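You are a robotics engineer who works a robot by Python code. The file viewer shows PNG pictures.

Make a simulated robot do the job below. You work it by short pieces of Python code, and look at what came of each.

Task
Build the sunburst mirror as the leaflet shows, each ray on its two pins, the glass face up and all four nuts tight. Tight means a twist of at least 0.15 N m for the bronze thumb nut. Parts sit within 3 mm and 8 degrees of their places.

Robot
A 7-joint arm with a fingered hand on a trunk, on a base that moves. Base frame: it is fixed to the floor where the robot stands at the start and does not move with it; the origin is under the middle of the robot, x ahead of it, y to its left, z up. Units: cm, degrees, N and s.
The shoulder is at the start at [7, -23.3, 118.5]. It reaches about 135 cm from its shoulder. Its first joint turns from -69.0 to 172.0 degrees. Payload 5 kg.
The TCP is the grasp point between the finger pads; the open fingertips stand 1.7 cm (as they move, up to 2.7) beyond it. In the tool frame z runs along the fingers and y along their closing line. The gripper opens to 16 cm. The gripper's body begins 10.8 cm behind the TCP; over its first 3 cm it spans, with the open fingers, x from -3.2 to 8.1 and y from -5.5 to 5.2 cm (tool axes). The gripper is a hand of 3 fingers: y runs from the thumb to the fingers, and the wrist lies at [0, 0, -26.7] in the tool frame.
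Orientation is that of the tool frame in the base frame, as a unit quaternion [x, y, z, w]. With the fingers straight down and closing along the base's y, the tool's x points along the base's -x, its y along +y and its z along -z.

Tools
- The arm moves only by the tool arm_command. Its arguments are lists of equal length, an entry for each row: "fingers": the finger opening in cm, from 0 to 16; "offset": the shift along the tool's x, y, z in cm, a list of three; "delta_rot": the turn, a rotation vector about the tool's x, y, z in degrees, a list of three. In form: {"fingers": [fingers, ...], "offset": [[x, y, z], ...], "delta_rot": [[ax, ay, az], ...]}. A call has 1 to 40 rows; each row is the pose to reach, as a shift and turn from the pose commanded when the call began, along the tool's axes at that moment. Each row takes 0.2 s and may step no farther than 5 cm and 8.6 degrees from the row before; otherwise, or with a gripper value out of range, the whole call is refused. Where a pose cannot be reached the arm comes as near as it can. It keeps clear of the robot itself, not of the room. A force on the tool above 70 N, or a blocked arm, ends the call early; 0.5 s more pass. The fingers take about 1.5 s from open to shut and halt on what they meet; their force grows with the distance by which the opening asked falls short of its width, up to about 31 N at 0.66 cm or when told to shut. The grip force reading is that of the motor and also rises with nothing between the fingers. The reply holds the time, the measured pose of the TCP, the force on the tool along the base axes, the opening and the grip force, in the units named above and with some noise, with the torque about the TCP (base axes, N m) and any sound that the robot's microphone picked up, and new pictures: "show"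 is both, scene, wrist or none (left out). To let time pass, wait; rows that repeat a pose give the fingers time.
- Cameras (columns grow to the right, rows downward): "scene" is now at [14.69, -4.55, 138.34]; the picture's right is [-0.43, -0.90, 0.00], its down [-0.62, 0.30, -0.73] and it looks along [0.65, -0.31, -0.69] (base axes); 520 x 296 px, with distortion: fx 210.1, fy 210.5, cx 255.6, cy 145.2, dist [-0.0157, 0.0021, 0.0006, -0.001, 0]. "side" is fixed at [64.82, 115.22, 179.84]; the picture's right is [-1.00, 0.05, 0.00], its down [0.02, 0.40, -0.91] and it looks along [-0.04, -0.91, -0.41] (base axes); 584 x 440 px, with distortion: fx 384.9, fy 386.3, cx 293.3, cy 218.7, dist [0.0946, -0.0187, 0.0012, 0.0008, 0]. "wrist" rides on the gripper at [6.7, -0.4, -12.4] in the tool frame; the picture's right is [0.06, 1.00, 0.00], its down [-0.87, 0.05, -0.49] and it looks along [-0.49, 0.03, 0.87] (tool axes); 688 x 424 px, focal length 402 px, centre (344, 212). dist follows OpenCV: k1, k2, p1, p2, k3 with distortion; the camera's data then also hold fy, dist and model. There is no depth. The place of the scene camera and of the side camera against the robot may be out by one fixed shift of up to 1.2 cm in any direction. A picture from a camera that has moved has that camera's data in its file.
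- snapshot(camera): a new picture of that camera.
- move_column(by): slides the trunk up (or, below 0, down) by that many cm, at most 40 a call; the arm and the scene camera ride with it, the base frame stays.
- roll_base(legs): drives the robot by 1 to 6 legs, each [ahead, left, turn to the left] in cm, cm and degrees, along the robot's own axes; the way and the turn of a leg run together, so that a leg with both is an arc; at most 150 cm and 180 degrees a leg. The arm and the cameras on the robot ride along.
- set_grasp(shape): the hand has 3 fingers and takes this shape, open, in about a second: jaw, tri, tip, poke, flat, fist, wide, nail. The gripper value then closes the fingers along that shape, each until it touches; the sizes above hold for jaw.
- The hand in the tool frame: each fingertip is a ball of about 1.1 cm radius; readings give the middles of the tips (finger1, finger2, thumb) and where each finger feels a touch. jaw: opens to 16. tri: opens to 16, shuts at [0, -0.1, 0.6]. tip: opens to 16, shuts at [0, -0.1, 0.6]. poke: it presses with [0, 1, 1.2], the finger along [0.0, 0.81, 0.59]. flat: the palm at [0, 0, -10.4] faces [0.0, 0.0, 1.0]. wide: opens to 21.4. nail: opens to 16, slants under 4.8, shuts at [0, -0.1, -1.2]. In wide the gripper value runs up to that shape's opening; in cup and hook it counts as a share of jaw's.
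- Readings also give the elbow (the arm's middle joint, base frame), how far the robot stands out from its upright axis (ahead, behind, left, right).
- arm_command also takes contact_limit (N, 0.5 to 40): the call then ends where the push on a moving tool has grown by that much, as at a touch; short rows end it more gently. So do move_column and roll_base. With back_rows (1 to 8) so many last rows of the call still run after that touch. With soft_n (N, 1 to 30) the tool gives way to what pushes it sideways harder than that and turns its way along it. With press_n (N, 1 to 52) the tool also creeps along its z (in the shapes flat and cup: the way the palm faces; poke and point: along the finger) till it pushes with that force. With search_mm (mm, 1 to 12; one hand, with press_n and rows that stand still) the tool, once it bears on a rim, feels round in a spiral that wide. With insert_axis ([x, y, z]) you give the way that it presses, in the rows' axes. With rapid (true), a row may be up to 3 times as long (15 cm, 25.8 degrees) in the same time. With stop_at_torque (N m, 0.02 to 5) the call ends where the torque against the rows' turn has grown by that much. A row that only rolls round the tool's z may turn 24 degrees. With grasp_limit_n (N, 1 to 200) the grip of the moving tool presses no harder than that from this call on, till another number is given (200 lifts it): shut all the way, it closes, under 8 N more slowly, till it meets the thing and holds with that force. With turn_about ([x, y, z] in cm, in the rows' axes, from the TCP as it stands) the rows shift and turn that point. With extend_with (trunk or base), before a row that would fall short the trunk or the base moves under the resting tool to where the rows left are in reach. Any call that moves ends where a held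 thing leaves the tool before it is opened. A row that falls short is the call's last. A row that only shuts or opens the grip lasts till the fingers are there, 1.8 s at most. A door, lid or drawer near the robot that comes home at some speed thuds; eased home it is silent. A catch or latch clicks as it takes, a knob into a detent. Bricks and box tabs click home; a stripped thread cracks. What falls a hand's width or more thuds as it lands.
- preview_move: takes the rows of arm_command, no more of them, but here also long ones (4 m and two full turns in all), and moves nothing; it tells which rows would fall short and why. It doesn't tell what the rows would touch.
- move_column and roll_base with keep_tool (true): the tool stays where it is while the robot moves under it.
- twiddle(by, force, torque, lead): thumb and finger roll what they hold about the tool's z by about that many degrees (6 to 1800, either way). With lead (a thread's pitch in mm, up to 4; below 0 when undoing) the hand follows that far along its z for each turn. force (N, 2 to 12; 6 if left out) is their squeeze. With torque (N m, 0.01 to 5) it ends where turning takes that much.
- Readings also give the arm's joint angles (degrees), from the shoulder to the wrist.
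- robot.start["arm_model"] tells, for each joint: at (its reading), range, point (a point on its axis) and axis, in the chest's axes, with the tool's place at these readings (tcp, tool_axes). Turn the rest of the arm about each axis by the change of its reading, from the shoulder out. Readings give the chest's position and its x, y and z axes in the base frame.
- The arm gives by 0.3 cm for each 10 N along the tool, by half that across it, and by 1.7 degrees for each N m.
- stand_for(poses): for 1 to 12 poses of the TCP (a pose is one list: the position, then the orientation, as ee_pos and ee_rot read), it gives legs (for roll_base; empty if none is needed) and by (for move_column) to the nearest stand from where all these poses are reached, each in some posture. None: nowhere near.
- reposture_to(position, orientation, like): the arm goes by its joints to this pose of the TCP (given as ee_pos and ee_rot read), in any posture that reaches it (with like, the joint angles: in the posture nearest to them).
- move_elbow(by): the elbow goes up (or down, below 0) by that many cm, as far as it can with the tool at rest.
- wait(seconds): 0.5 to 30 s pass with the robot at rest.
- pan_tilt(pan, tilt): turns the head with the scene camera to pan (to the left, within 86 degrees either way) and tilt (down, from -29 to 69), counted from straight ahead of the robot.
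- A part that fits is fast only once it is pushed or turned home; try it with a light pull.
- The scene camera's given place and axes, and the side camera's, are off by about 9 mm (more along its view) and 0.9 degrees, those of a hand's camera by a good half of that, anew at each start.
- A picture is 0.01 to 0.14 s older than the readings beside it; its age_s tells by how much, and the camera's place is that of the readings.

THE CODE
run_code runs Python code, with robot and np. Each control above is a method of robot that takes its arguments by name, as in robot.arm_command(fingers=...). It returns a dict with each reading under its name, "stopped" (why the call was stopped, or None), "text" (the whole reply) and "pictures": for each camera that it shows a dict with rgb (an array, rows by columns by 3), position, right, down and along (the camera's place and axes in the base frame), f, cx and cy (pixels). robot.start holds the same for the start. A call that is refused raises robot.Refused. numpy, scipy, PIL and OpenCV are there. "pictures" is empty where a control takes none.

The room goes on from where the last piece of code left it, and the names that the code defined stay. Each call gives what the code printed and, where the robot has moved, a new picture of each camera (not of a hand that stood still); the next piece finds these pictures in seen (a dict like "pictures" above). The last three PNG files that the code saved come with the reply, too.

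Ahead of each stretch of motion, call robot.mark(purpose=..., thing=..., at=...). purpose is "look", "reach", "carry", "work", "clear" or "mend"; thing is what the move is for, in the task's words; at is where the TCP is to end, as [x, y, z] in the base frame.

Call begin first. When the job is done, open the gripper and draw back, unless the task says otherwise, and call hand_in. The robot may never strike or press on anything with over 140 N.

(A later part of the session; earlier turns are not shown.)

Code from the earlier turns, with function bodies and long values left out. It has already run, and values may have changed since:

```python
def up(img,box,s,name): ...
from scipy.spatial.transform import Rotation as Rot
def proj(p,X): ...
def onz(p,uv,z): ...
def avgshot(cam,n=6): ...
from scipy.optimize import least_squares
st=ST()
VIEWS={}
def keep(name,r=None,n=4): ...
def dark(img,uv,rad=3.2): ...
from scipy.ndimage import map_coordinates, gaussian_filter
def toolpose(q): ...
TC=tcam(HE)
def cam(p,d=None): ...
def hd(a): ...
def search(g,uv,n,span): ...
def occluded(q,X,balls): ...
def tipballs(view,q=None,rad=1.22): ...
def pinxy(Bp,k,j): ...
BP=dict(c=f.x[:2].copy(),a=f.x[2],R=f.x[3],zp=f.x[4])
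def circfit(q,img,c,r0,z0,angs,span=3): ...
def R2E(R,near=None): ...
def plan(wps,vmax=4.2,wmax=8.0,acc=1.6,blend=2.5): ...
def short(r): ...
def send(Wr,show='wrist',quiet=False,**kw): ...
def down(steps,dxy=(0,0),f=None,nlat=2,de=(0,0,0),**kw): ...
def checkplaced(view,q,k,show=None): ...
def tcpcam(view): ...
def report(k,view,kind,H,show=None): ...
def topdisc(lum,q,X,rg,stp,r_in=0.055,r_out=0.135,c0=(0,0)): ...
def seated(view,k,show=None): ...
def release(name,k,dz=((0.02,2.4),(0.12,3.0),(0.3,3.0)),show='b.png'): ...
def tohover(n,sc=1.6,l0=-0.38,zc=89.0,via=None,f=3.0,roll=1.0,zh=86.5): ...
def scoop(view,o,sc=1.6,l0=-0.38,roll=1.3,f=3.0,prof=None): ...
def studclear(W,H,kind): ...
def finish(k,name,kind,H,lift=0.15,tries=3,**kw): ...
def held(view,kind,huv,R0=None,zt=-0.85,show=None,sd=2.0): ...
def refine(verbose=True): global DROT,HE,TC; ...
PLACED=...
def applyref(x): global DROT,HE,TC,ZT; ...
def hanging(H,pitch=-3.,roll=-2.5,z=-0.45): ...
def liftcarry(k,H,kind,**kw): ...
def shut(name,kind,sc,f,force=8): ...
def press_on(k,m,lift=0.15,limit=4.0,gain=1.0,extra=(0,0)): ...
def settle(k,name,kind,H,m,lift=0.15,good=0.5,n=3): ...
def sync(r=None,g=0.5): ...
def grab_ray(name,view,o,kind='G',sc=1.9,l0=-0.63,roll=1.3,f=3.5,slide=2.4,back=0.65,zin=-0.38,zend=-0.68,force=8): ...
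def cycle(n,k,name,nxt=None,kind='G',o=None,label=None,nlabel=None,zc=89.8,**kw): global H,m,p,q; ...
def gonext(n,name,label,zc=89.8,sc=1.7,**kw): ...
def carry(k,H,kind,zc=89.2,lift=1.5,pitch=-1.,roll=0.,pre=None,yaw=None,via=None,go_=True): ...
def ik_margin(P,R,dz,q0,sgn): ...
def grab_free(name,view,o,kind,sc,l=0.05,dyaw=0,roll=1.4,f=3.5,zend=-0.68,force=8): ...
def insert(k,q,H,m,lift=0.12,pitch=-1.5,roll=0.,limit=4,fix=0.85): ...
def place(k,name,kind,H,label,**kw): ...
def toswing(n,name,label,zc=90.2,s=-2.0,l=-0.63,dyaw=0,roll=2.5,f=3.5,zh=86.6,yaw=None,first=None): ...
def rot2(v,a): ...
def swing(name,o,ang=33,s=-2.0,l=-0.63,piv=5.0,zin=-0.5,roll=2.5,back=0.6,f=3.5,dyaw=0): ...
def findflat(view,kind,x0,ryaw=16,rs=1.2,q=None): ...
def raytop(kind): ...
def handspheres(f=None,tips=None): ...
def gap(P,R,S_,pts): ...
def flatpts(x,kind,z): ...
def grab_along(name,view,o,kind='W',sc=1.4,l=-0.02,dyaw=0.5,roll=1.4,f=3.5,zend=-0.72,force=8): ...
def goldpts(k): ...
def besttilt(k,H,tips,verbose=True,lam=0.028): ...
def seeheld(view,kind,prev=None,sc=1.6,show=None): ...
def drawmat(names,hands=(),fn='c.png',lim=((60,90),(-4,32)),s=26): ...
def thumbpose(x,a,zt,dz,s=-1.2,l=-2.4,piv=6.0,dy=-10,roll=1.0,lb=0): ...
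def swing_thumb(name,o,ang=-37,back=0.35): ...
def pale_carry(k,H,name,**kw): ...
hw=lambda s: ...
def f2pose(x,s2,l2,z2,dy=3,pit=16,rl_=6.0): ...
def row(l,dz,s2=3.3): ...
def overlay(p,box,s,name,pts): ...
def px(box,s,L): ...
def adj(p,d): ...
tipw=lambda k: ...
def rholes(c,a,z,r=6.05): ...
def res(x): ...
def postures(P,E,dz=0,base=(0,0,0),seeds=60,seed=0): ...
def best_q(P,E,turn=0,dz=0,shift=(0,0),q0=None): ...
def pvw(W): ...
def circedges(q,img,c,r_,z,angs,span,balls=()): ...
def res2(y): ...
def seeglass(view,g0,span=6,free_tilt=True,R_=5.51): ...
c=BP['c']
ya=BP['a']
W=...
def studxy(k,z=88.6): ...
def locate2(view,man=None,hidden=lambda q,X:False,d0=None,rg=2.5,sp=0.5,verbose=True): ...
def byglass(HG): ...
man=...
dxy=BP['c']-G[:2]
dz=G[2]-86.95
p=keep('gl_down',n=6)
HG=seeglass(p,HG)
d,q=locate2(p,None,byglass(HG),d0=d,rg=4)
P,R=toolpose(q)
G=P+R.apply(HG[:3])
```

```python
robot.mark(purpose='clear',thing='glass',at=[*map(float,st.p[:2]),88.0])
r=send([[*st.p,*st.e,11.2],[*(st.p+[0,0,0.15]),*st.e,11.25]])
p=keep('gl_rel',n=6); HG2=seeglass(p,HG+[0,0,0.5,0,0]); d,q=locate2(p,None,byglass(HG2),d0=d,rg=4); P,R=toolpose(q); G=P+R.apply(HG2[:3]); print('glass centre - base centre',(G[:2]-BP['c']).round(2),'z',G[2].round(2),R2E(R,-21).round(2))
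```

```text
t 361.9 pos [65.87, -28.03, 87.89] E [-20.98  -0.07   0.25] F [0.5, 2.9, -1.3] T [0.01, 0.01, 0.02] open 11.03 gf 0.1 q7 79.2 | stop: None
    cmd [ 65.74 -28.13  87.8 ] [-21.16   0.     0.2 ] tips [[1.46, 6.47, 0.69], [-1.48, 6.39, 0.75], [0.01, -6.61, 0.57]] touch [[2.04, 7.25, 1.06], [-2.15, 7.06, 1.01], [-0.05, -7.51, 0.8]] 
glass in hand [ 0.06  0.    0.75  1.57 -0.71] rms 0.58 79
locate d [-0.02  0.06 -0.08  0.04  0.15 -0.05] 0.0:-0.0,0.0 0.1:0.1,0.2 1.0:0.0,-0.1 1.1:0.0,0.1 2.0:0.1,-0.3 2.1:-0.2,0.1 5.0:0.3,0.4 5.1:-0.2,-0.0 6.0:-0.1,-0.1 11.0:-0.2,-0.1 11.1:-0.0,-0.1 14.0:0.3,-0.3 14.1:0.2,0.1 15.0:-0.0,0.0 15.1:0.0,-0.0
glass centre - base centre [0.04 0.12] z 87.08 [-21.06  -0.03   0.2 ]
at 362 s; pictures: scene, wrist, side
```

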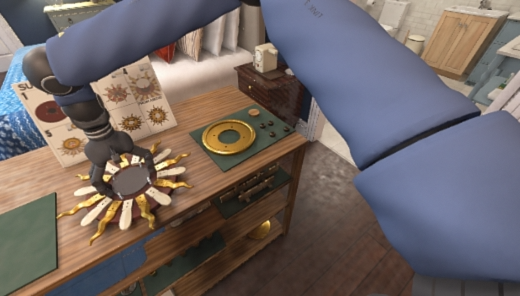

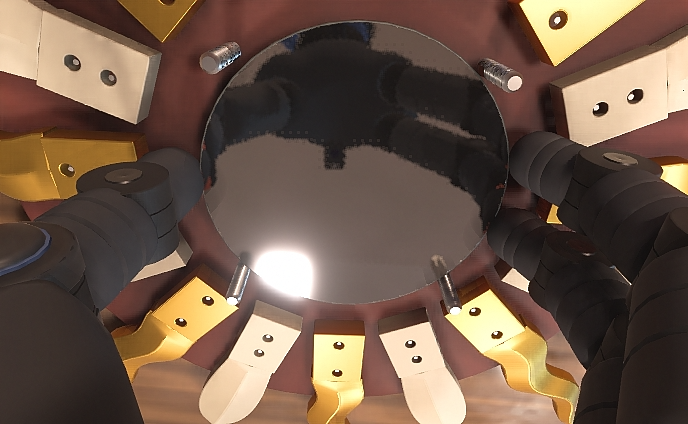

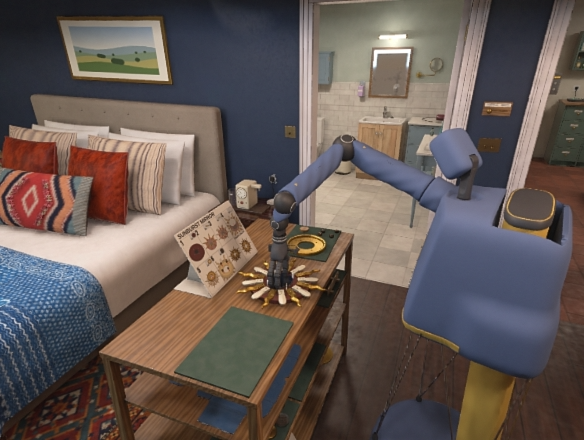

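```python
z=st.p.copy()+[0.02,0.05,0]
r=send([[*(z+[0,0,0.15]),*st.e,11.25],[*(z+[0,0,0.35]),*st.e,11.6],[*(z+[0,0,0.65]),*st.e,12.0],[*(z+[0,0,1.1]),*st.e,12.5],[*(z+[0,0,1.6]),*st.e,13.0]])
p=keep('gl_rel2',n=6); HG2=seeglass(p,[0,0,2.6,0,0],span=9); d,q=locate2(p,None,byglass(HG2),d0=d,rg=4); P,R=toolpose(q); G=P+R.apply(HG2[:3]); print('glass centre - base centre',(G[:2]-BP['c']).round(2),'z',G[2].round(2),R2E(R,-21).round(2))
up(p['rgb'],(0,0,688,424),2,'a.png')
```

```text
t 363.6 pos [65.85, -28.01, 89.45] E [-21.09  -0.18   0.27] F [-0.7, 0.2, -0.4] T [-0.01, 0.01, -0.05] open 13.56 gf 0.1 q7 79.0 | stop: None
    cmd [ 65.76 -28.08  89.4 ] [-21.16   0.     0.2 ] tips [[1.56, 7.7, 0.56], [-1.48, 7.6, 0.62], [0.04, -7.71, 0.51]] touch None 
glass in hand [ 0.06 -0.01  2.48 -0.52 -0.06] rms 0.42 90
locate d [0.02 0.18 0.08 0.06 0.04 0.06] 0.0:-0.1,-0.0 0.1:0.1,0.2 1.0:0.1,-0.1 1.1:-0.2,-0.1 5.0:-0.0,0.0 5.1:0.0,0.1 6.0:-0.0,-0.0 11.0:-0.1,0.0 11.1:-0.2,-0.2 13.0:0.1,-0.2 13.1:0.5,0.4 15.0:-0.1,-0.2 15.1:0.0,0.2
glass centre - base centre [0.03 0.06] z 87.01 [-21.01  -0.01   0.22]
at 364 s; pictures: scene, wrist, side, a.png
```

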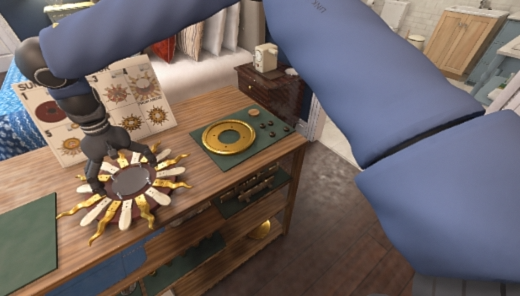

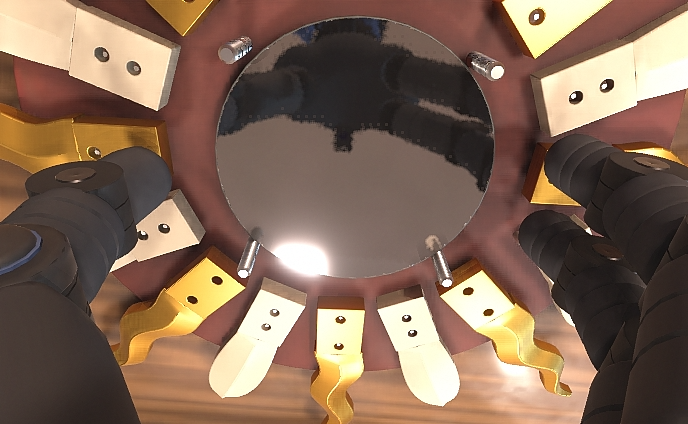

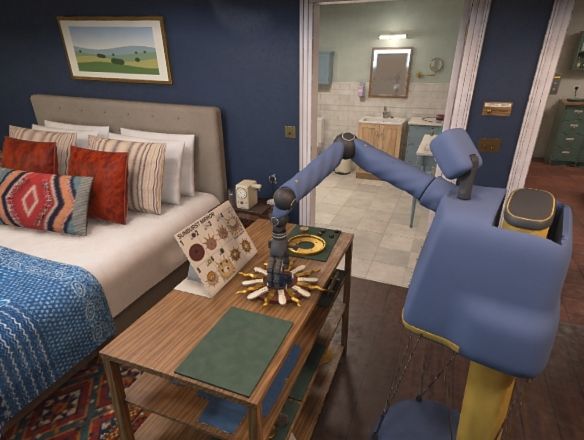

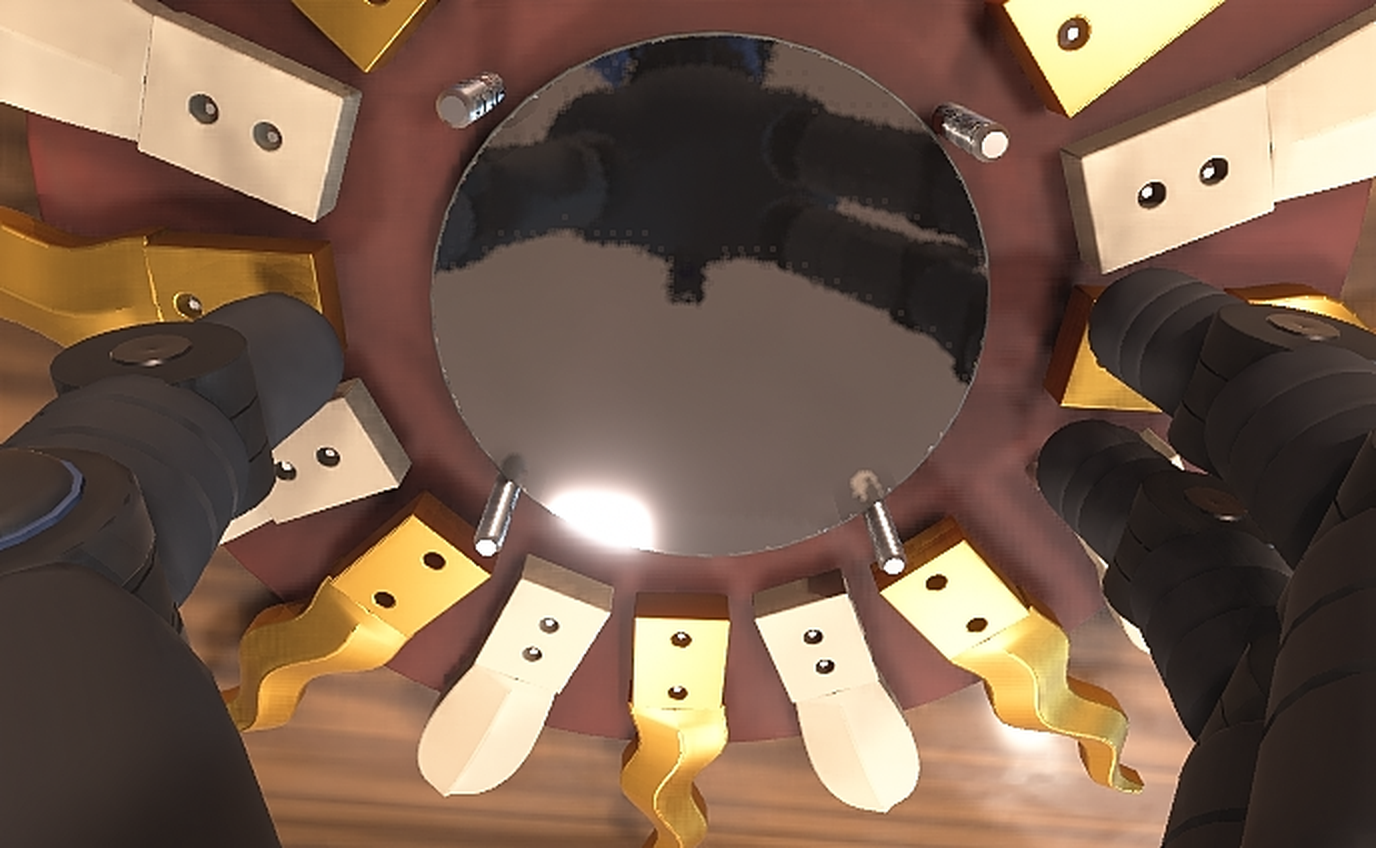

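```python
for kk in (14,2,11,5,13,15,1,0):
    try: checkplaced(p,q,kk,None)
    except Exception as ex: print(kk,ex)
up(VIEWS['gl_a']['rgb'],(470,0,688,100),5.5,'a.png'); up(VIEWS['gl_b']['rgb'],(520,0,688,100),6,'b.png')
sc3=avgshot('scene',12); SC3=adj(sc3,np.zeros(6)); up(sc3['rgb'],(190,100,300,170),10,'c.png')
```

```text
slot 14 radial -0.18 tang 0.01 lift 0.30 ypr [ -3.7 -11.1   0.5] rms 0.47 75
slot 2 radial 0.11 tang -0.03 lift -0.00 ypr [  2.2 -10.1  -1.7] rms 0.66 93
slot 11 radial 0.04 tang 0.00 lift 0.09 ypr [ 1.5 -0.5  0.3] rms 0.15 106
slot 5 radial 0.04 tang -0.00 lift 0.07 ypr [ 4.1  0.4 -0.6] rms 0.14 98
slot 13 radial 0.05 tang 0.06 lift 0.05 ypr [ 0.1 -0.3 -0.1] rms 0.13 85
slot 15 radial 0.03 tang -0.01 lift 0.07 ypr [-1.8 -0.3  0.7] rms 0.15 106
slot 1 radial -0.01 tang 0.02 lift 0.09 ypr [ 2.  -0.3 -0.6] rms 0.17 97
slot 0 radial -0.04 tang 0.01 lift 0.15 ypr [ 0.6  0.2 -1. ] rms 0.21 98
at 364 s; pictures: a.png, b.png, c.png
```

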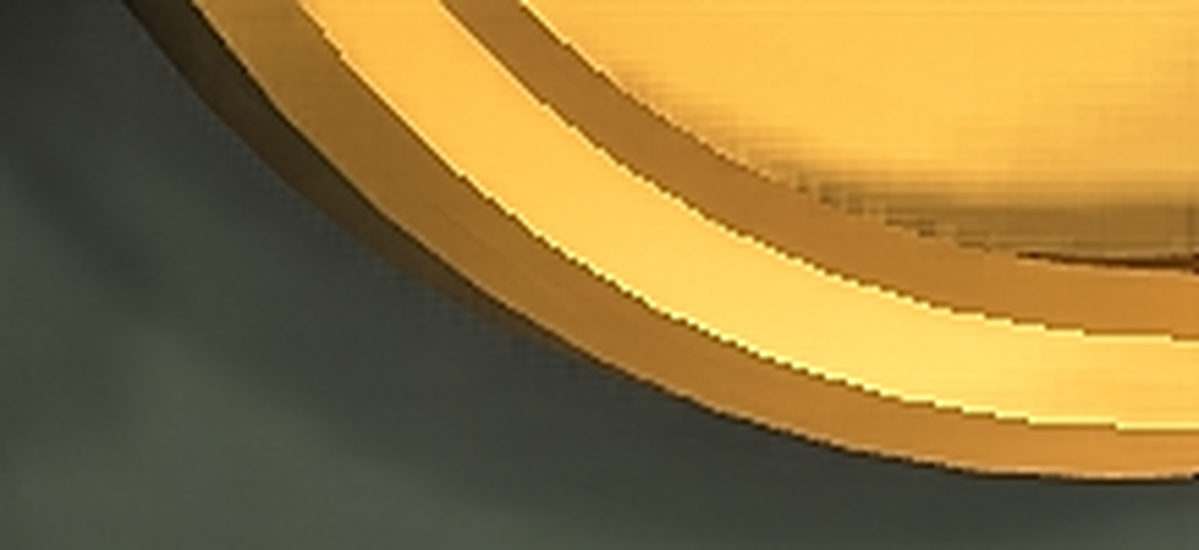

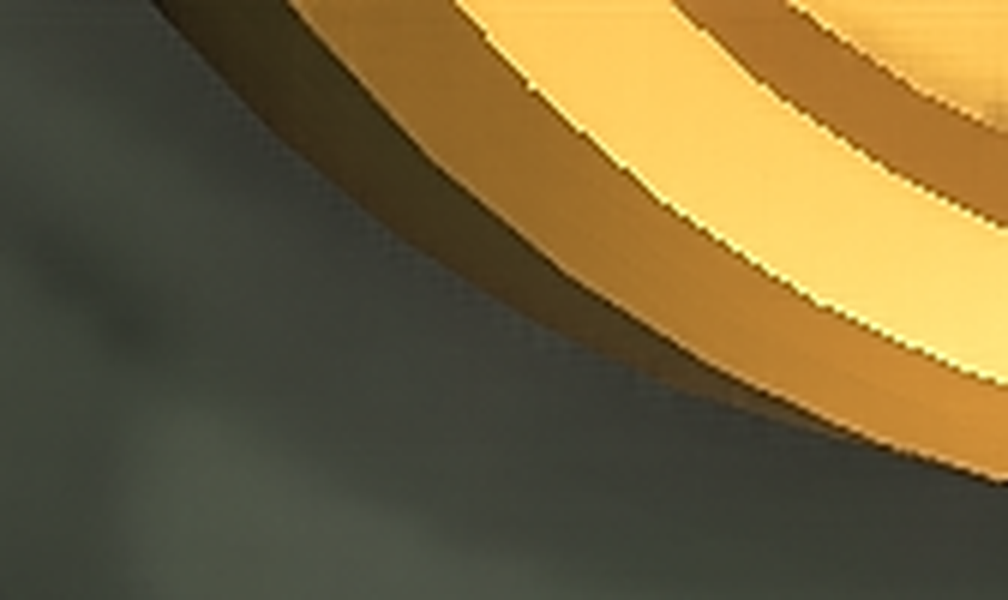

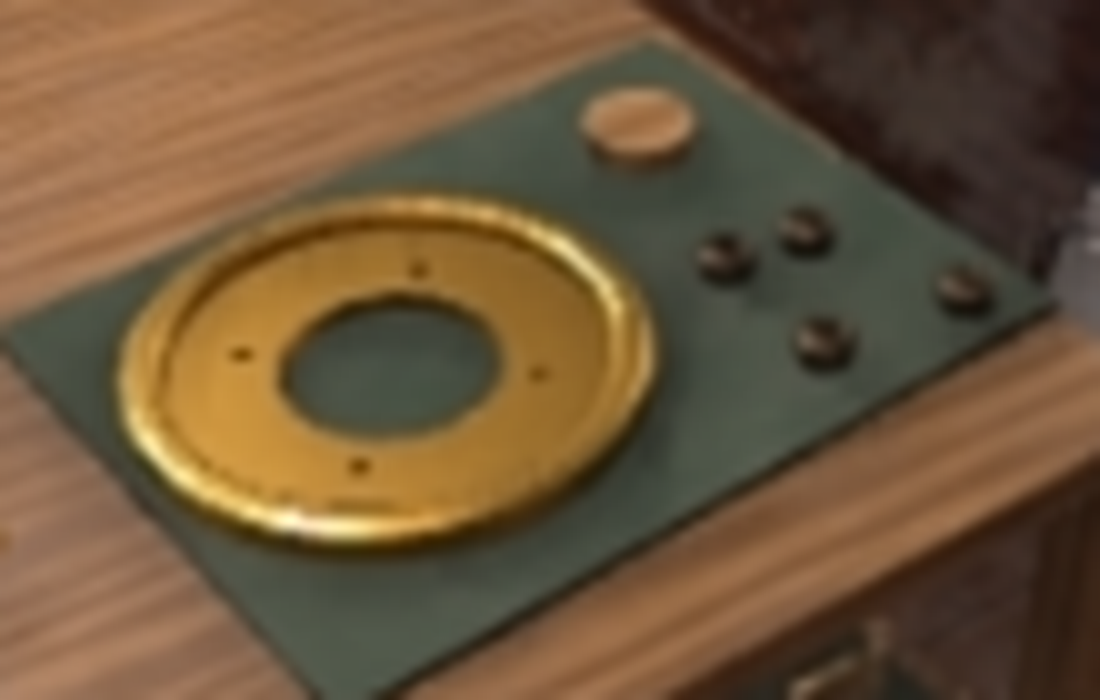

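```python
qa=tcpcam(VIEWS['mat_a']); qb=tcpcam(VIEWS['gl_a']); qc=tcpcam(VIEWS['gl_b'])
A_=lambda L:(qa,px((420,0),4.5,L)); B_=lambda L:(qb,px((470,0),5.5,L)); C_=lambda L:(qc,px((520,0),6,L))
ED={'bottom':[A_([(160,30),(120,200),(112,330),(125,480),(170,640)]),B_([(125,0),(200,97),(300,190),(400,270)]),C_([(152,0),(280,135),(400,235),(530,320)])],
'walltop':[A_([(200,0),(160,150),(145,330),(155,500),(190,645)]),B_([(192,0),(270,105),(380,210),(520,320),(700,408),(880,462),(1100,480)]),C_([(290,0),(430,155),(565,270),(700,358),(850,430),(1000,482)])],
'flatout':[A_([(250,0),(208,170),(192,340),(200,520),(222,625)]),B_([(300,0),(400,125),(520,222),(700,332),(880,396),(1100,428)]),C_([(458,0),(580,130),(700,228),(830,308),(1000,382)])],
'flatin':[A_([(315,0),(265,170),(247,340),(255,500),(275,600)]),B_([(440,0),(560,115),(700,212),(880,295),(1100,335)]),C_([(675,0),(780,100),(880,170),(1000,228)])],
'inwall':[A_([(345,0),(298,170),(278,340),(285,500),(308,597)]),B_([(522,0),(620,90),(760,180),(900,235),(1100,268)]),C_([(790,0),(900,80),(1000,128)])],
'hole':[A_([(705,135),(667,275),(672,402),(717,510),(793,582),(895,620),(1027,620),(1140,588)])]}
bolts=px((420,0),4.5,[(544,206),(917,740)])
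def res(x):
    c=x[:2]; e=[]
    for i,(k_,v) in enumerate(ED.items()):
        for q_,uv in v: e+=list((np.linalg.norm(onz(q_,uv,x[4+2*i])[:,:2]-c,axis=1)-x[3+2*i])/0.04)
    e+=list(((proj(qa,rholes(c,x[2],x[14])[[2,1]])-bolts)/0.5).ravel())
    e+=[(x[3]-x[5])/0.02,(x[8]-x[10])/0.02,(x[6]-x[12])/0.05]
    return np.array(e)
x0=np.r_[52.06,-61.6,23,10.4,84.8,10.4,86.5,10,86.9,9.3,86.9,8.9,86.5,4.3,85.5]
f=least_squares(res,x0,loss='soft_l1'); x=f.x; print(x[:3].round(2),{k_:x[3+2*i:5+2*i].round(2).tolist() for i,k_ in enumerate(ED)},np.std(f.fun))
print({k_:round((pl['R'].as_euler('ZYX',degrees=True)[0]-BP['a']-22.5*k_+180)%360-180,1) for k_,pl in sorted(PLACED.items())})
print(onz(qa,px((420,0),4.5,[(895,620),(1027,620),(1140,588)]),x[14]).round(2)); up(VIEWS['mat_a']['rgb'],(580,100,688,150),10,'a.png')
```

```text
[ 52.09 -62.02  24.16] {'bottom': [10.37, 84.85], 'walltop': [10.37, 86.31], 'flatout': [9.95, 86.56], 'flatin': [9.35, 86.56], 'inwall': [8.96, 86.3], 'hole': [4.6, 85.64]} 1.5740560184254875
{0: np.float64(1.2), 1: np.float64(1.8), 2: np.float64(0.2), 3: np.float64(0.7), 4: np.float64(0.5), 5: np.float64(-0.4), 6: np.float64(-0.8), 7: np.float64(-0.4), 8: np.float64(-0.7), 9: np.float64(-1.1), 10: np.float64(0.9), 11: np.float64(1.4), 12: np.float64(0.9), 13: np.float64(0.1), 14: np.float64(-0.9), 15: np.float64(-1.8)}
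[[ 53.24 -66.47  85.64]
 [ 54.66 -65.83  85.64]
 [ 55.58 -64.98  85.64]]
at 364 s; pictures: a.png
```

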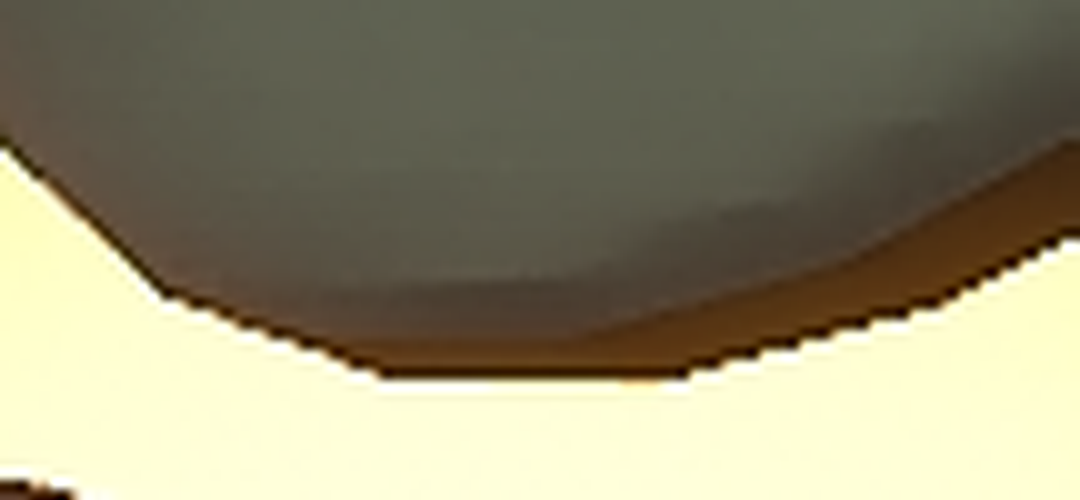

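```python
RING=dict(c=x[:2].copy(),a=x[2],z=85.55); rc=RING['c']; YR=-9.9+0.3
robot.mark(purpose='reach',thing='ring',at=[*map(float,rc),85.0])
sync()
W=plan([(*st.p[:2],92.3,*st.e,14.2),(*(rc+1.5*hd(68)),92.6,YR,0,0,16),(*rc,91.0,YR,0,0,16)],acc=1.5,blend=1.8,wmax=8.4)
if pvw(W):
    r=send(W,show=None); r=robot.set_grasp(shape='wide'); st.last=r; st.f=r['opening']; short(r); p=keep('ring_a',n=6); up(p['rgb'],(0,0,688,424),2,'a.png')
    sd=avgshot('side',8); up(sd['rgb'],(260,185,360,270),11,'b.png')
```

```text
preview: every row is in reach
t 366.7 pos [52.06, -61.94, 91.3] E [-9.98 -0.11  0.01] F [0.1, 0.5, -0.3] T [-0.04, 0.01, -0.02] open 15.82 gf 0.1 q7 41.1 | stop: None
    cmd [ 52.09 -62.02  91.  ] [-9.6  0.   0. ] tips [[1.53, 9.03, 0.55], [-1.58, 9.01, 0.55], [-0.03, -9.21, 0.5]] touch None 
t 367.6 pos [52.08, -61.92, 91.32] E [-9.98 -0.12 -0.1 ] F [-0.7, -0.4, -0.1] T [-0.02, 0.02, 0.02] open 21.18 gf 0.0 q7 41.1 | stop: None
    cmd [ 52.09 -62.02  91.  ] [-9.6  0.   0. ] tips [[1.56, 11.72, -1.11], [-1.55, 11.72, -1.09], [-0.04, -11.86, -1.41]] touch None
at 368 s; pictures: scene, wrist, side, a.png, b.png
```

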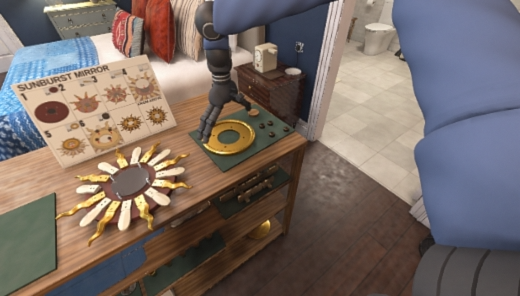

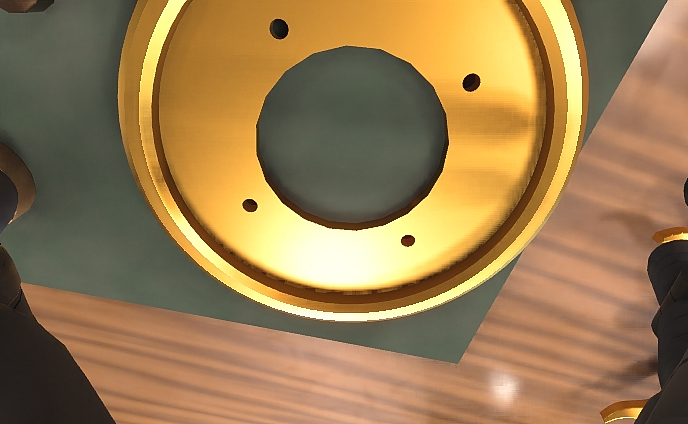

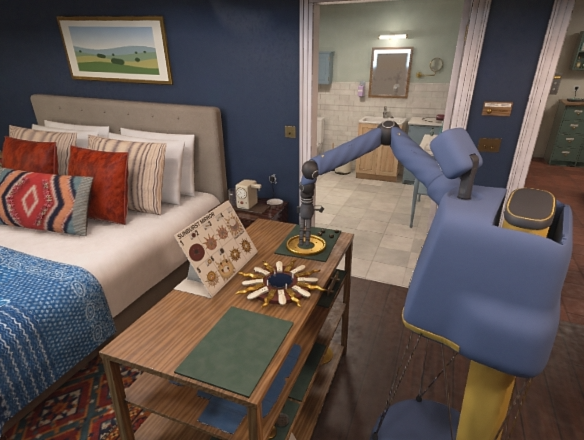

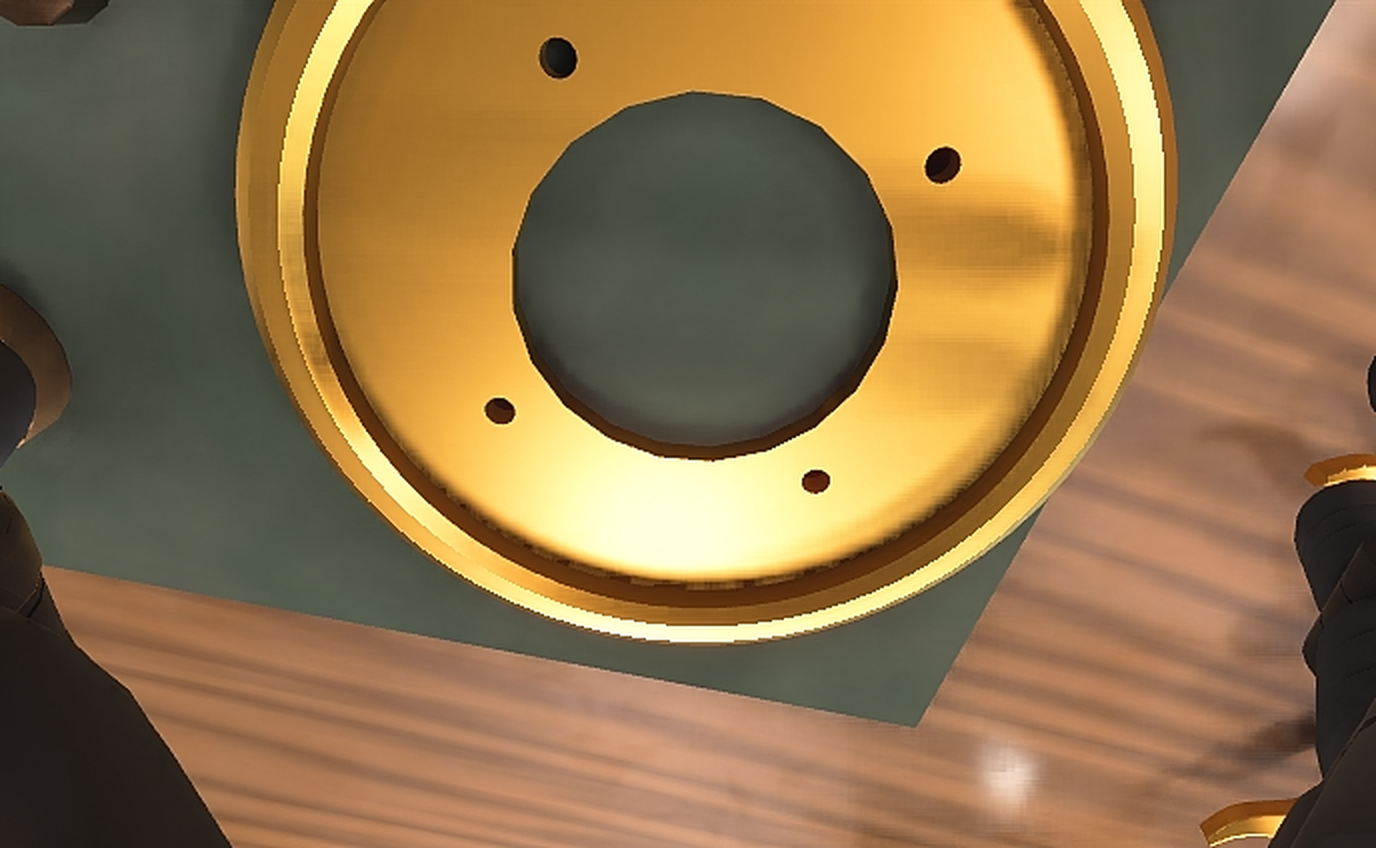

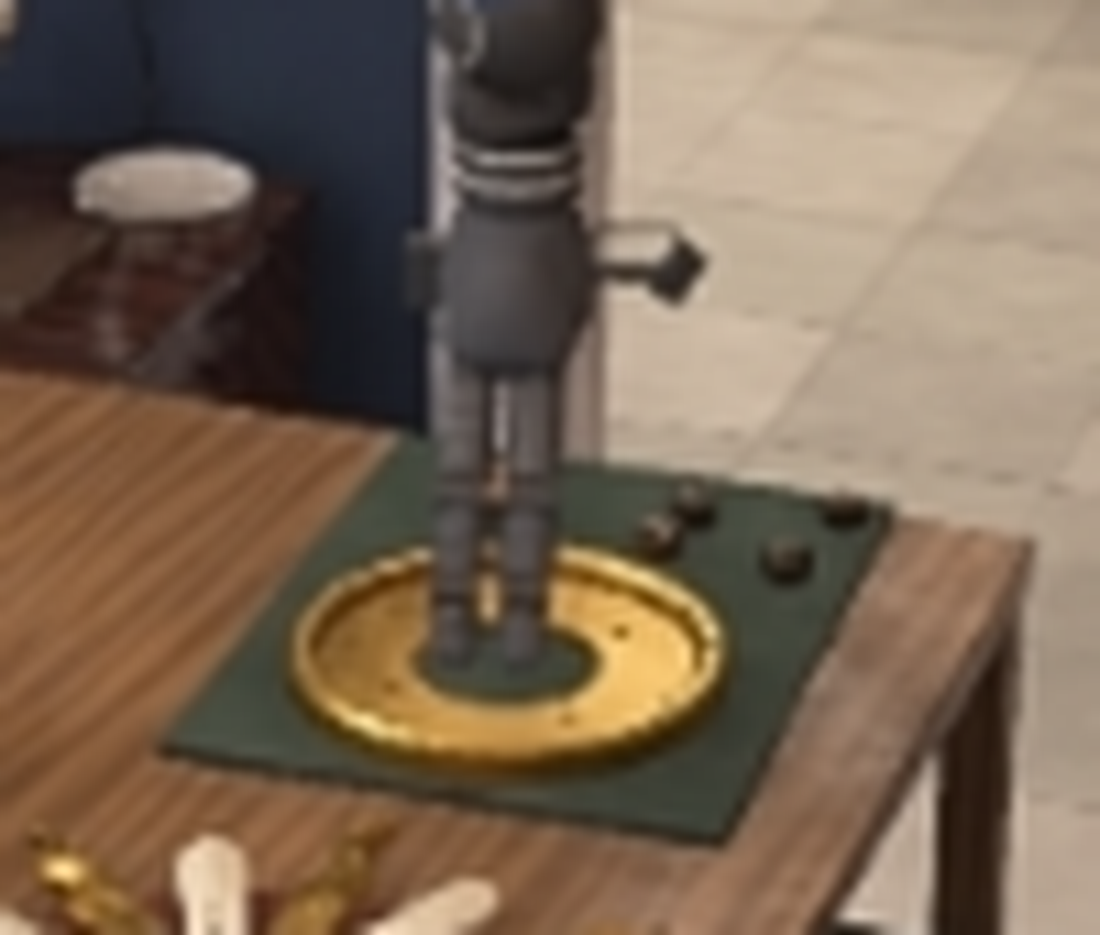

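```python
qr=tcpcam(p); img=p['rgb']
bh=np.array([dark(img,u,11)[0] for u in px((0,0),2,[(500,410),(558,58),(943,165),(816,481)])]); print(bh)
# holes clockwise in the picture = headings
print(onz(qr,bh,85.5).round(2))
def fitsq(q,uv,c0,a0,z0,R_=6.05):
    X0=rholes(c0,a0,z0,R_); U0=proj(q,X0); idx=[np.argmin(np.linalg.norm(U0-u,axis=1)) for u in uv]
    f=least_squares(lambda x:(proj(q,rholes(x[:2],x[2],x[3],R_)[idx])-uv).ravel(),[*c0,a0,z0]); return f.x,f.fun
xs,e_=fitsq(qr,bh,rc,24,85.5); print('holes',xs.round(2),e_.round(2))
c=xs[:2]
for nm,r0,z0,angs in (('walltop',10.37,86.31,list(range(60,100,4))+list(range(240,290,4))+list(range(-60,60,6))),('flatout',9.95,86.56,range(-110,100,5)),('flatin',9.35,86.56,range(-110,100,5)),('inwall',8.96,86.3,range(-110,100,5)),('platebase',8.96,85.5,range(-100,90,5)),('hole',4.5,85.5,range(0,360,5))):
    print(nm,circfit(qr,img,c,r0,z0,list(angs),span=3))
print('mat corner',onz(qr,px((0,0),2,[(917,727)]),84.75))
sc4=avgshot('scene',12); up(sc4['rgb'],(190,75,270,160),11,'b.png'); up(img,(600,150,688,424),3.5,'c.png'); up(img,(300,195,440,255),9,'a.png')
```

```text
[[249.547 205.047]
 [278.612  28.591]
 [470.957  82.145]
 [407.463 240.272]]
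[[ 54.86 -67.55  85.5 ]
 [ 46.84 -64.45  85.5 ]
 [ 49.93 -56.45  85.5 ]
 [ 57.96 -59.54  85.5 ]]
holes [ 52.37 -61.99  23.88  85.57] [ 0.08 -0.11 -0.2   0.02  0.14  0.15 -0.   -0.1 ]
walltop (array([10.491, 86.176]), np.float64(0.3868517319574388))
flatout (array([ 9.943, 86.756]), np.float64(0.20596732105936943))
flatin (array([ 9.344, 86.754]), np.float64(0.11627038242410828))
inwall (array([ 8.956, 86.433]), np.float64(0.11543674735363438))
platebase (array([ 9.495, 84.63 ]), np.float64(0.6353063626633173))
hole (array([ 4.552, 85.573]), np.float64(0.27387177560766357))
mat corner [[ 68.966 -56.385  84.75 ]]
at 368 s; pictures: b.png, c.png, a.png
```

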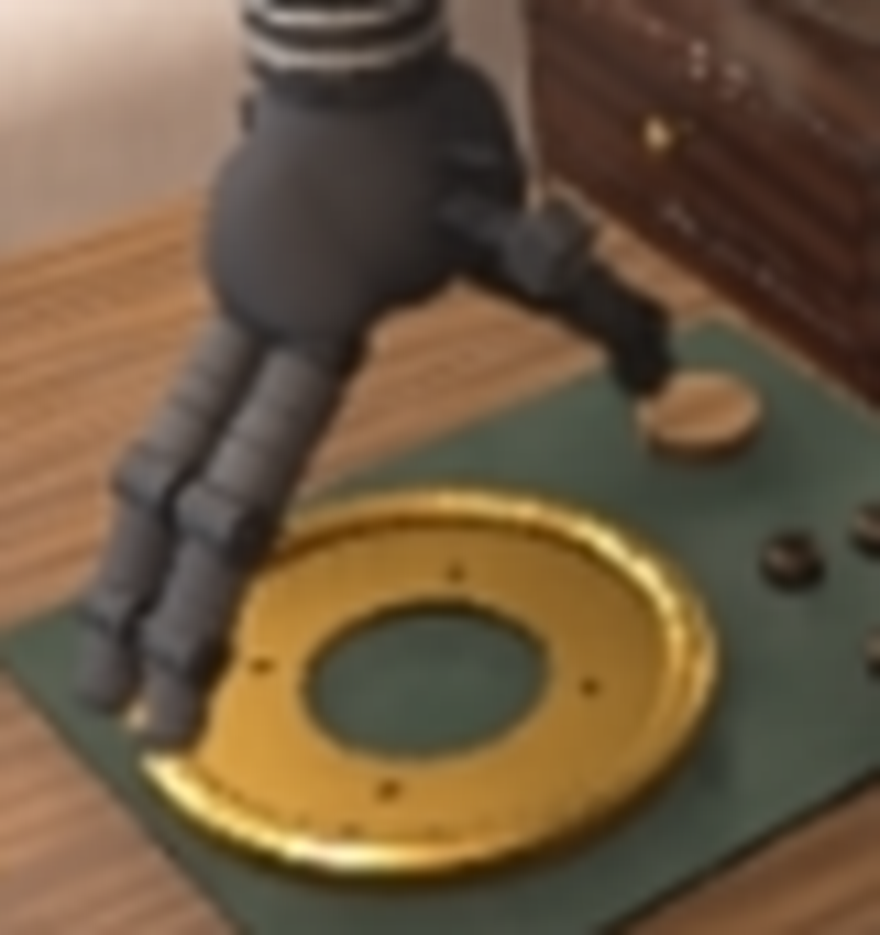

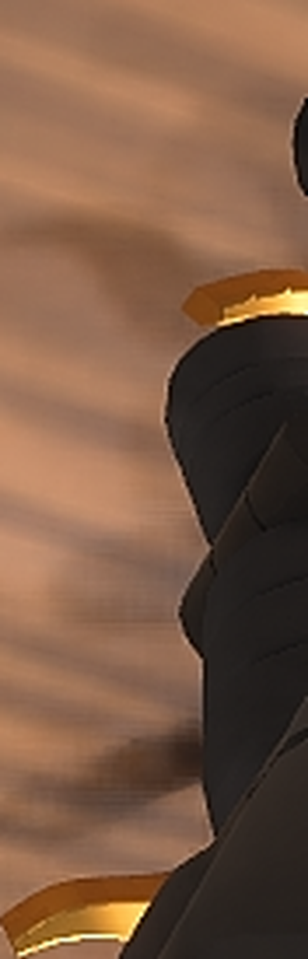

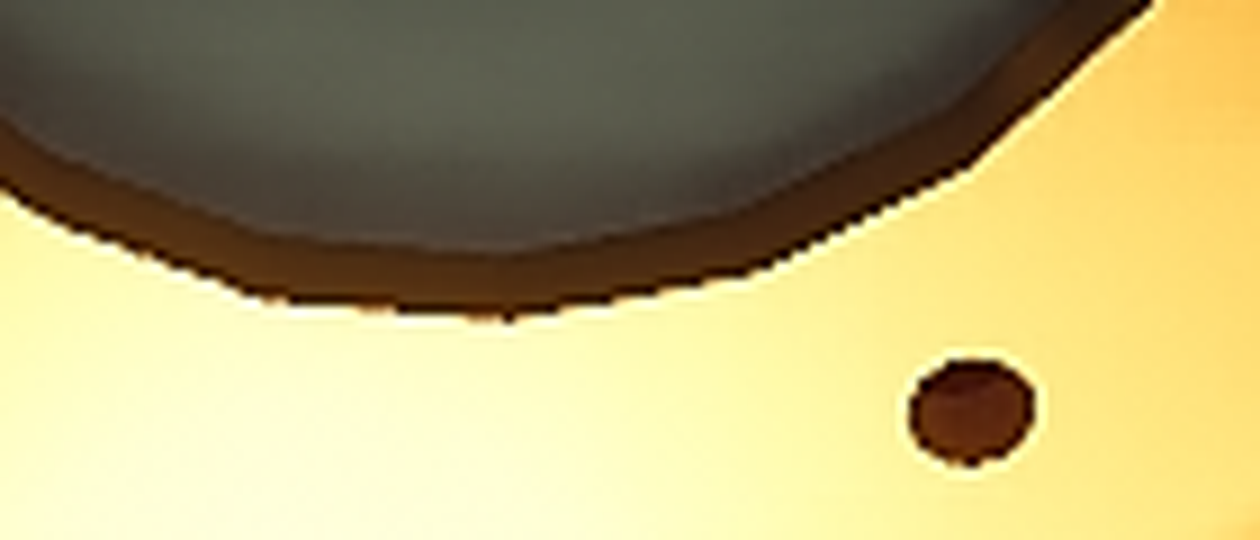

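```python
def seering(view,c0,a0,z0,q=None,rad=None):
    """bolt holes of the ring in the world (camera q)"""
    q=q or tcpcam(view); X0=rholes(c0,a0,z0); uv=[]
    for X in X0:
        u=proj(q,X)[0]; rr=401.5*0.37/((X-q['position'])@q['along'])
        if 12<u[0]<676 and 10<u[1]<412:
            for it in range(2): u=dark(view['rgb'],u,rr*1.5)[0]
            uv.append(u)
    xs,e_=fitsq(q,np.array(uv),c0,a0,z0); print('ring',xs.round(2),len(uv),e_.round(1)); return xs
RING.update(c=xs[:2].copy(),a=xs[2],z=xs[3]); st.f=21.4
P0,R0=toolpose(qr); e0=R2E(R0,st.e[0]); et=st.e+np.array([YR,0,0.75])-e0; tgt=st.p+np.r_[RING['c'],87.15]-P0
r=send(plan([(*tgt[:2],89.3,*et,21.4),(*tgt,*et,21.4)],acc=1.0,blend=0.8)); p=keep('ring_b',n=4); xs=seering(p,RING['c'],RING['a'],RING['z'])
P0,R0=toolpose(tcpcam(p)); print(R0.inv().apply(np.r_[xs[:2],xs[3]]-P0).round(2))
```

```text
t 369.1 pos [52.1, -61.85, 86.97] E [-9.17  0.4   0.66] F [0.1, -0.4, 0.0] T [-0.02, -0.02, 0.03] open 21.33 gf 0.1 q7 40.2 | stop: None
    cmd [ 52.38 -62.09  86.83] [-9.22  0.12  0.85] tips [[1.53, 11.93, -1.16], [-1.55, 11.72, -1.09], [0.01, -11.93, -1.62]] touch None 
ring [ 52.1  -61.92  23.79  85.54] 4 [-0.1 -0.2  0.1 -0.  -0.2  0.   0.2  0.1]
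[-0.02 -0.08  1.43]
at 369 s; pictures: scene, wrist, side
```

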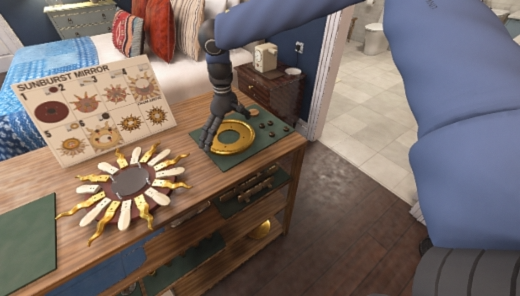

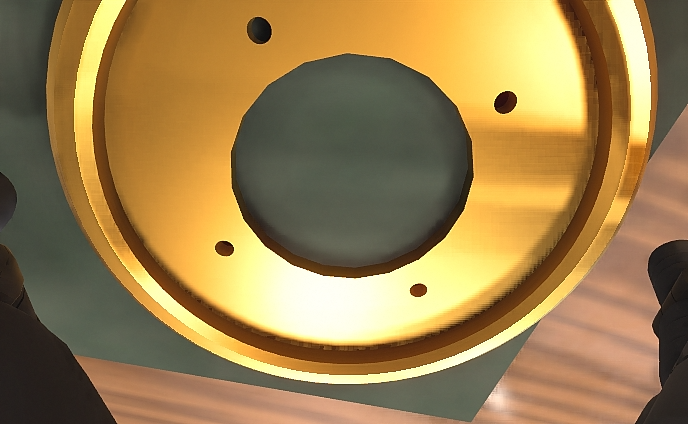

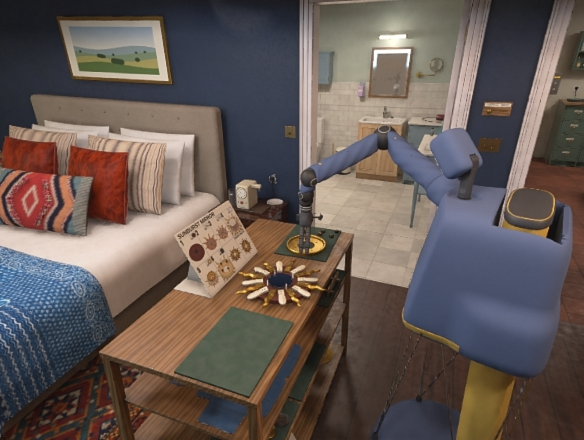

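```python
dxy=-0.06*hd(st.e[0]+90)
r=down([0.3,0.45,0.45,0.45,0.3,0.18],dxy=dxy,nlat=1,f=21.4,contact_limit=8,show=None)
if not r['stopped']:
    r=send([[*st.p,*st.e,0]],grasp_limit_n=18); p=keep('ring_shut',n=4); xs=seering(p,xs[:2],xs[2],xs[3]); P0,R0=toolpose(tcpcam(p)); print(R0.inv().apply(np.r_[xs[:2],xs[3]]-P0).round(2))
```

```text
t 370.6 pos [52.34, -62.07, 84.89] E [-9.17  0.4   0.66] F [0.3, 0.6, 0.0] T [0.01, -0.03, -0.02] open 21.33 gf 0.1 q7 39.9 | stop: None
    cmd [ 52.37 -62.15  84.7 ] [-9.22  0.12  0.85] tips [[1.53, 11.93, -1.16], [-1.55, 11.72, -1.09], [0.01, -11.93, -1.62]] touch None 
t 371.7 pos [52.46, -62.09, 84.98] E [-9.29  0.27  0.55] F [0.7, 1.2, 2.4] T [-0.04, -0.01, 0.0] open 20.81 gf 18.1 q7 39.9 | stop: None
    cmd [ 52.37 -62.15  84.7 ] [-9.22  0.12  0.85] tips [[1.46, 11.3, -0.87], [-1.51, 11.14, -0.83], [-0.03, -11.3, -1.1]] touch [[1.52, 10.13, -1.72], [-1.47, 10.14, -1.71], [-0.05, -10.26, -1.78]] 
ring [ 52.19 -62.1   22.71  85.58] 4 [-0.7 -0.9  0.2 -3.7 -2.8  2.5  3.4  1. ]
[ 0.26 -0.05 -0.6 ]
at 372 s; pictures: scene, wrist, side
```

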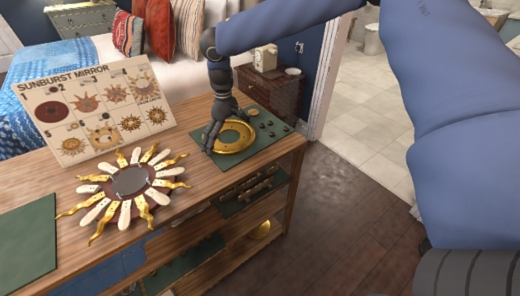

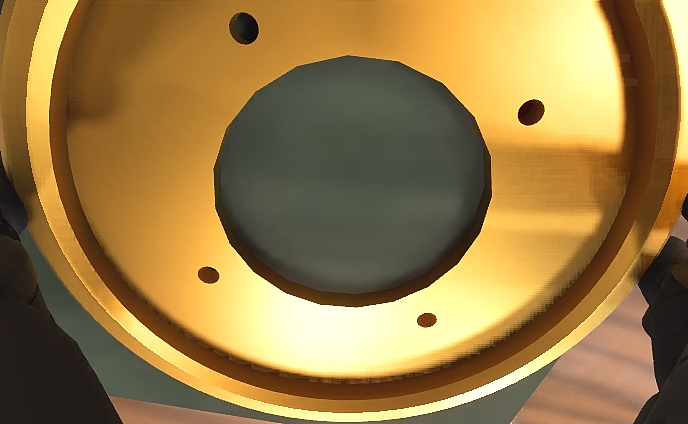

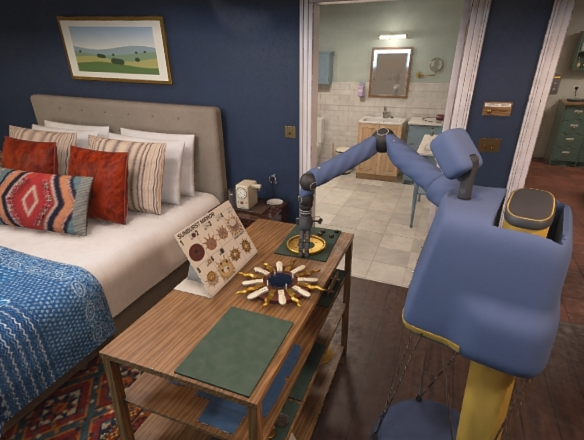

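```python
RH=0.37
def ringmodel(x):
    # x: centre of the plate's top (3), yaw, tilt x, tilt y in the tool frame
    Rr=Rot.from_rotvec(np.radians([x[4],x[5],0]))*Rot.from_euler('z',x[3],degrees=True); return Rr
def ringpts(x,da=0.0,rh=None):
    Rr=ringmodel(x); L=[]; rh=RH if rh is None else rh
    for i in range(4):
        for a in np.arange(0,360,30): L.append([*(6.05*hd(90*i)+rh*hd(a+da)),0])
    return x[:3]+Rr.apply(L)
def seeringhand(view,x0,verbose=True,freeR=False):
    g=view['rgb'].astype(float); x=np.array(x0,float); lum=gaussian_filter(g[...,:2].mean(2),1.0); rh=RH
    # coarse: each hole by itself
    U=proj(TC,ringpts(x)).reshape(4,12,2); cs=[]
    sx,sy=np.meshgrid(np.arange(-16,16.1,1.0),np.arange(-16,16.1,1.0)); sh=np.c_[sx.ravel(),sy.ravel()]
    for u in U:
        c_=u.mean(0)
        def smp(k_): P=(c_+(u-c_)*k_)[None]+sh[:,None]; return map_coordinates(lum,[P[...,1],P[...,0]],order=1,mode='nearest')
        s=np.clip(smp(1.25)-smp(0.78),-30,70).mean(1); cs.append(c_+sh[np.argmax(s)])
    cs=np.array(cs); x=least_squares(lambda y:np.r_[(proj(TC,ringpts(y)).reshape(4,12,2).mean(1)-cs).ravel(),(y[4:]-x0[4:])*0.7],x,loss='soft_l1').x
    for sp in (2.0,1.2):
        U=proj(TC,ringpts(x,0,rh)); V=proj(TC,ringpts(x,0.5,rh)); t=V-U; t/=np.linalg.norm(t,axis=1)[:,None]; N=np.c_[-t[:,1],t[:,0]]
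        O=np.array([search(g,u,n,sp) for u,n in zip(U,N)]); PU=U+O[:,:1]*N; w=(O[:,1]>15)*1.0
        f=least_squares(lambda y:np.r_[((proj(TC,ringpts(y[:6],0,y[6]))-PU)*N).sum(1)*w,(y[4:6]-x0[4:])*0.3,(y[6]-RH)*(1 if freeR else 100)],np.r_[x,rh],loss='cauchy',f_scale=0.4); x=f.x[:6]; rh=f.x[6]
    if verbose: print('ring in hand',x.round(2),'hole r',round(rh,3),'rms',np.round(1.48*np.median(np.abs(f.fun[:48])),2))
    return x
HR=seeringhand(p,np.array([0.2,-0.05,-0.6,-33.0,0,0]),freeR=True)
robot.mark(purpose='carry',thing='ring',at=[65.8,-28.0,87.2])
sync(); r=down([-0.15,-0.3,-0.45,-0.4,-0.2,0,0,0],f=0); p=keep('ring_up',n=4); HR=seeringhand(p,HR,freeR=True)
```

```text
ring in hand [  0.2   -0.11  -0.63 -32.89   0.65  -0.52] hole r 0.39 rms 0.11
t 373.8 pos [52.45, -62.06, 86.89] E [-9.3   0.09  2.52] F [-1.0, -3.4, 10.8] T [1.25, -0.17, -0.01] open 19.43 gf 18.0 q7 39.0 | stop: None
    cmd [ 52.46 -62.09  86.48] [-9.25  0.2   0.7 ] tips [[1.51, 10.2, -0.26], [-1.53, 10.33, -0.23], [0.05, -9.85, -0.13]] touch [[1.53, 10.36, 0.53], [-1.48, 10.43, 0.55], [0.0, -8.84, -0.43]] 
ring in hand [  0.82   0.14  -1.66 -31.97   6.16  -7.1 ] hole r 0.34 rms 0.07
at 374 s; pictures: scene, wrist, side
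```

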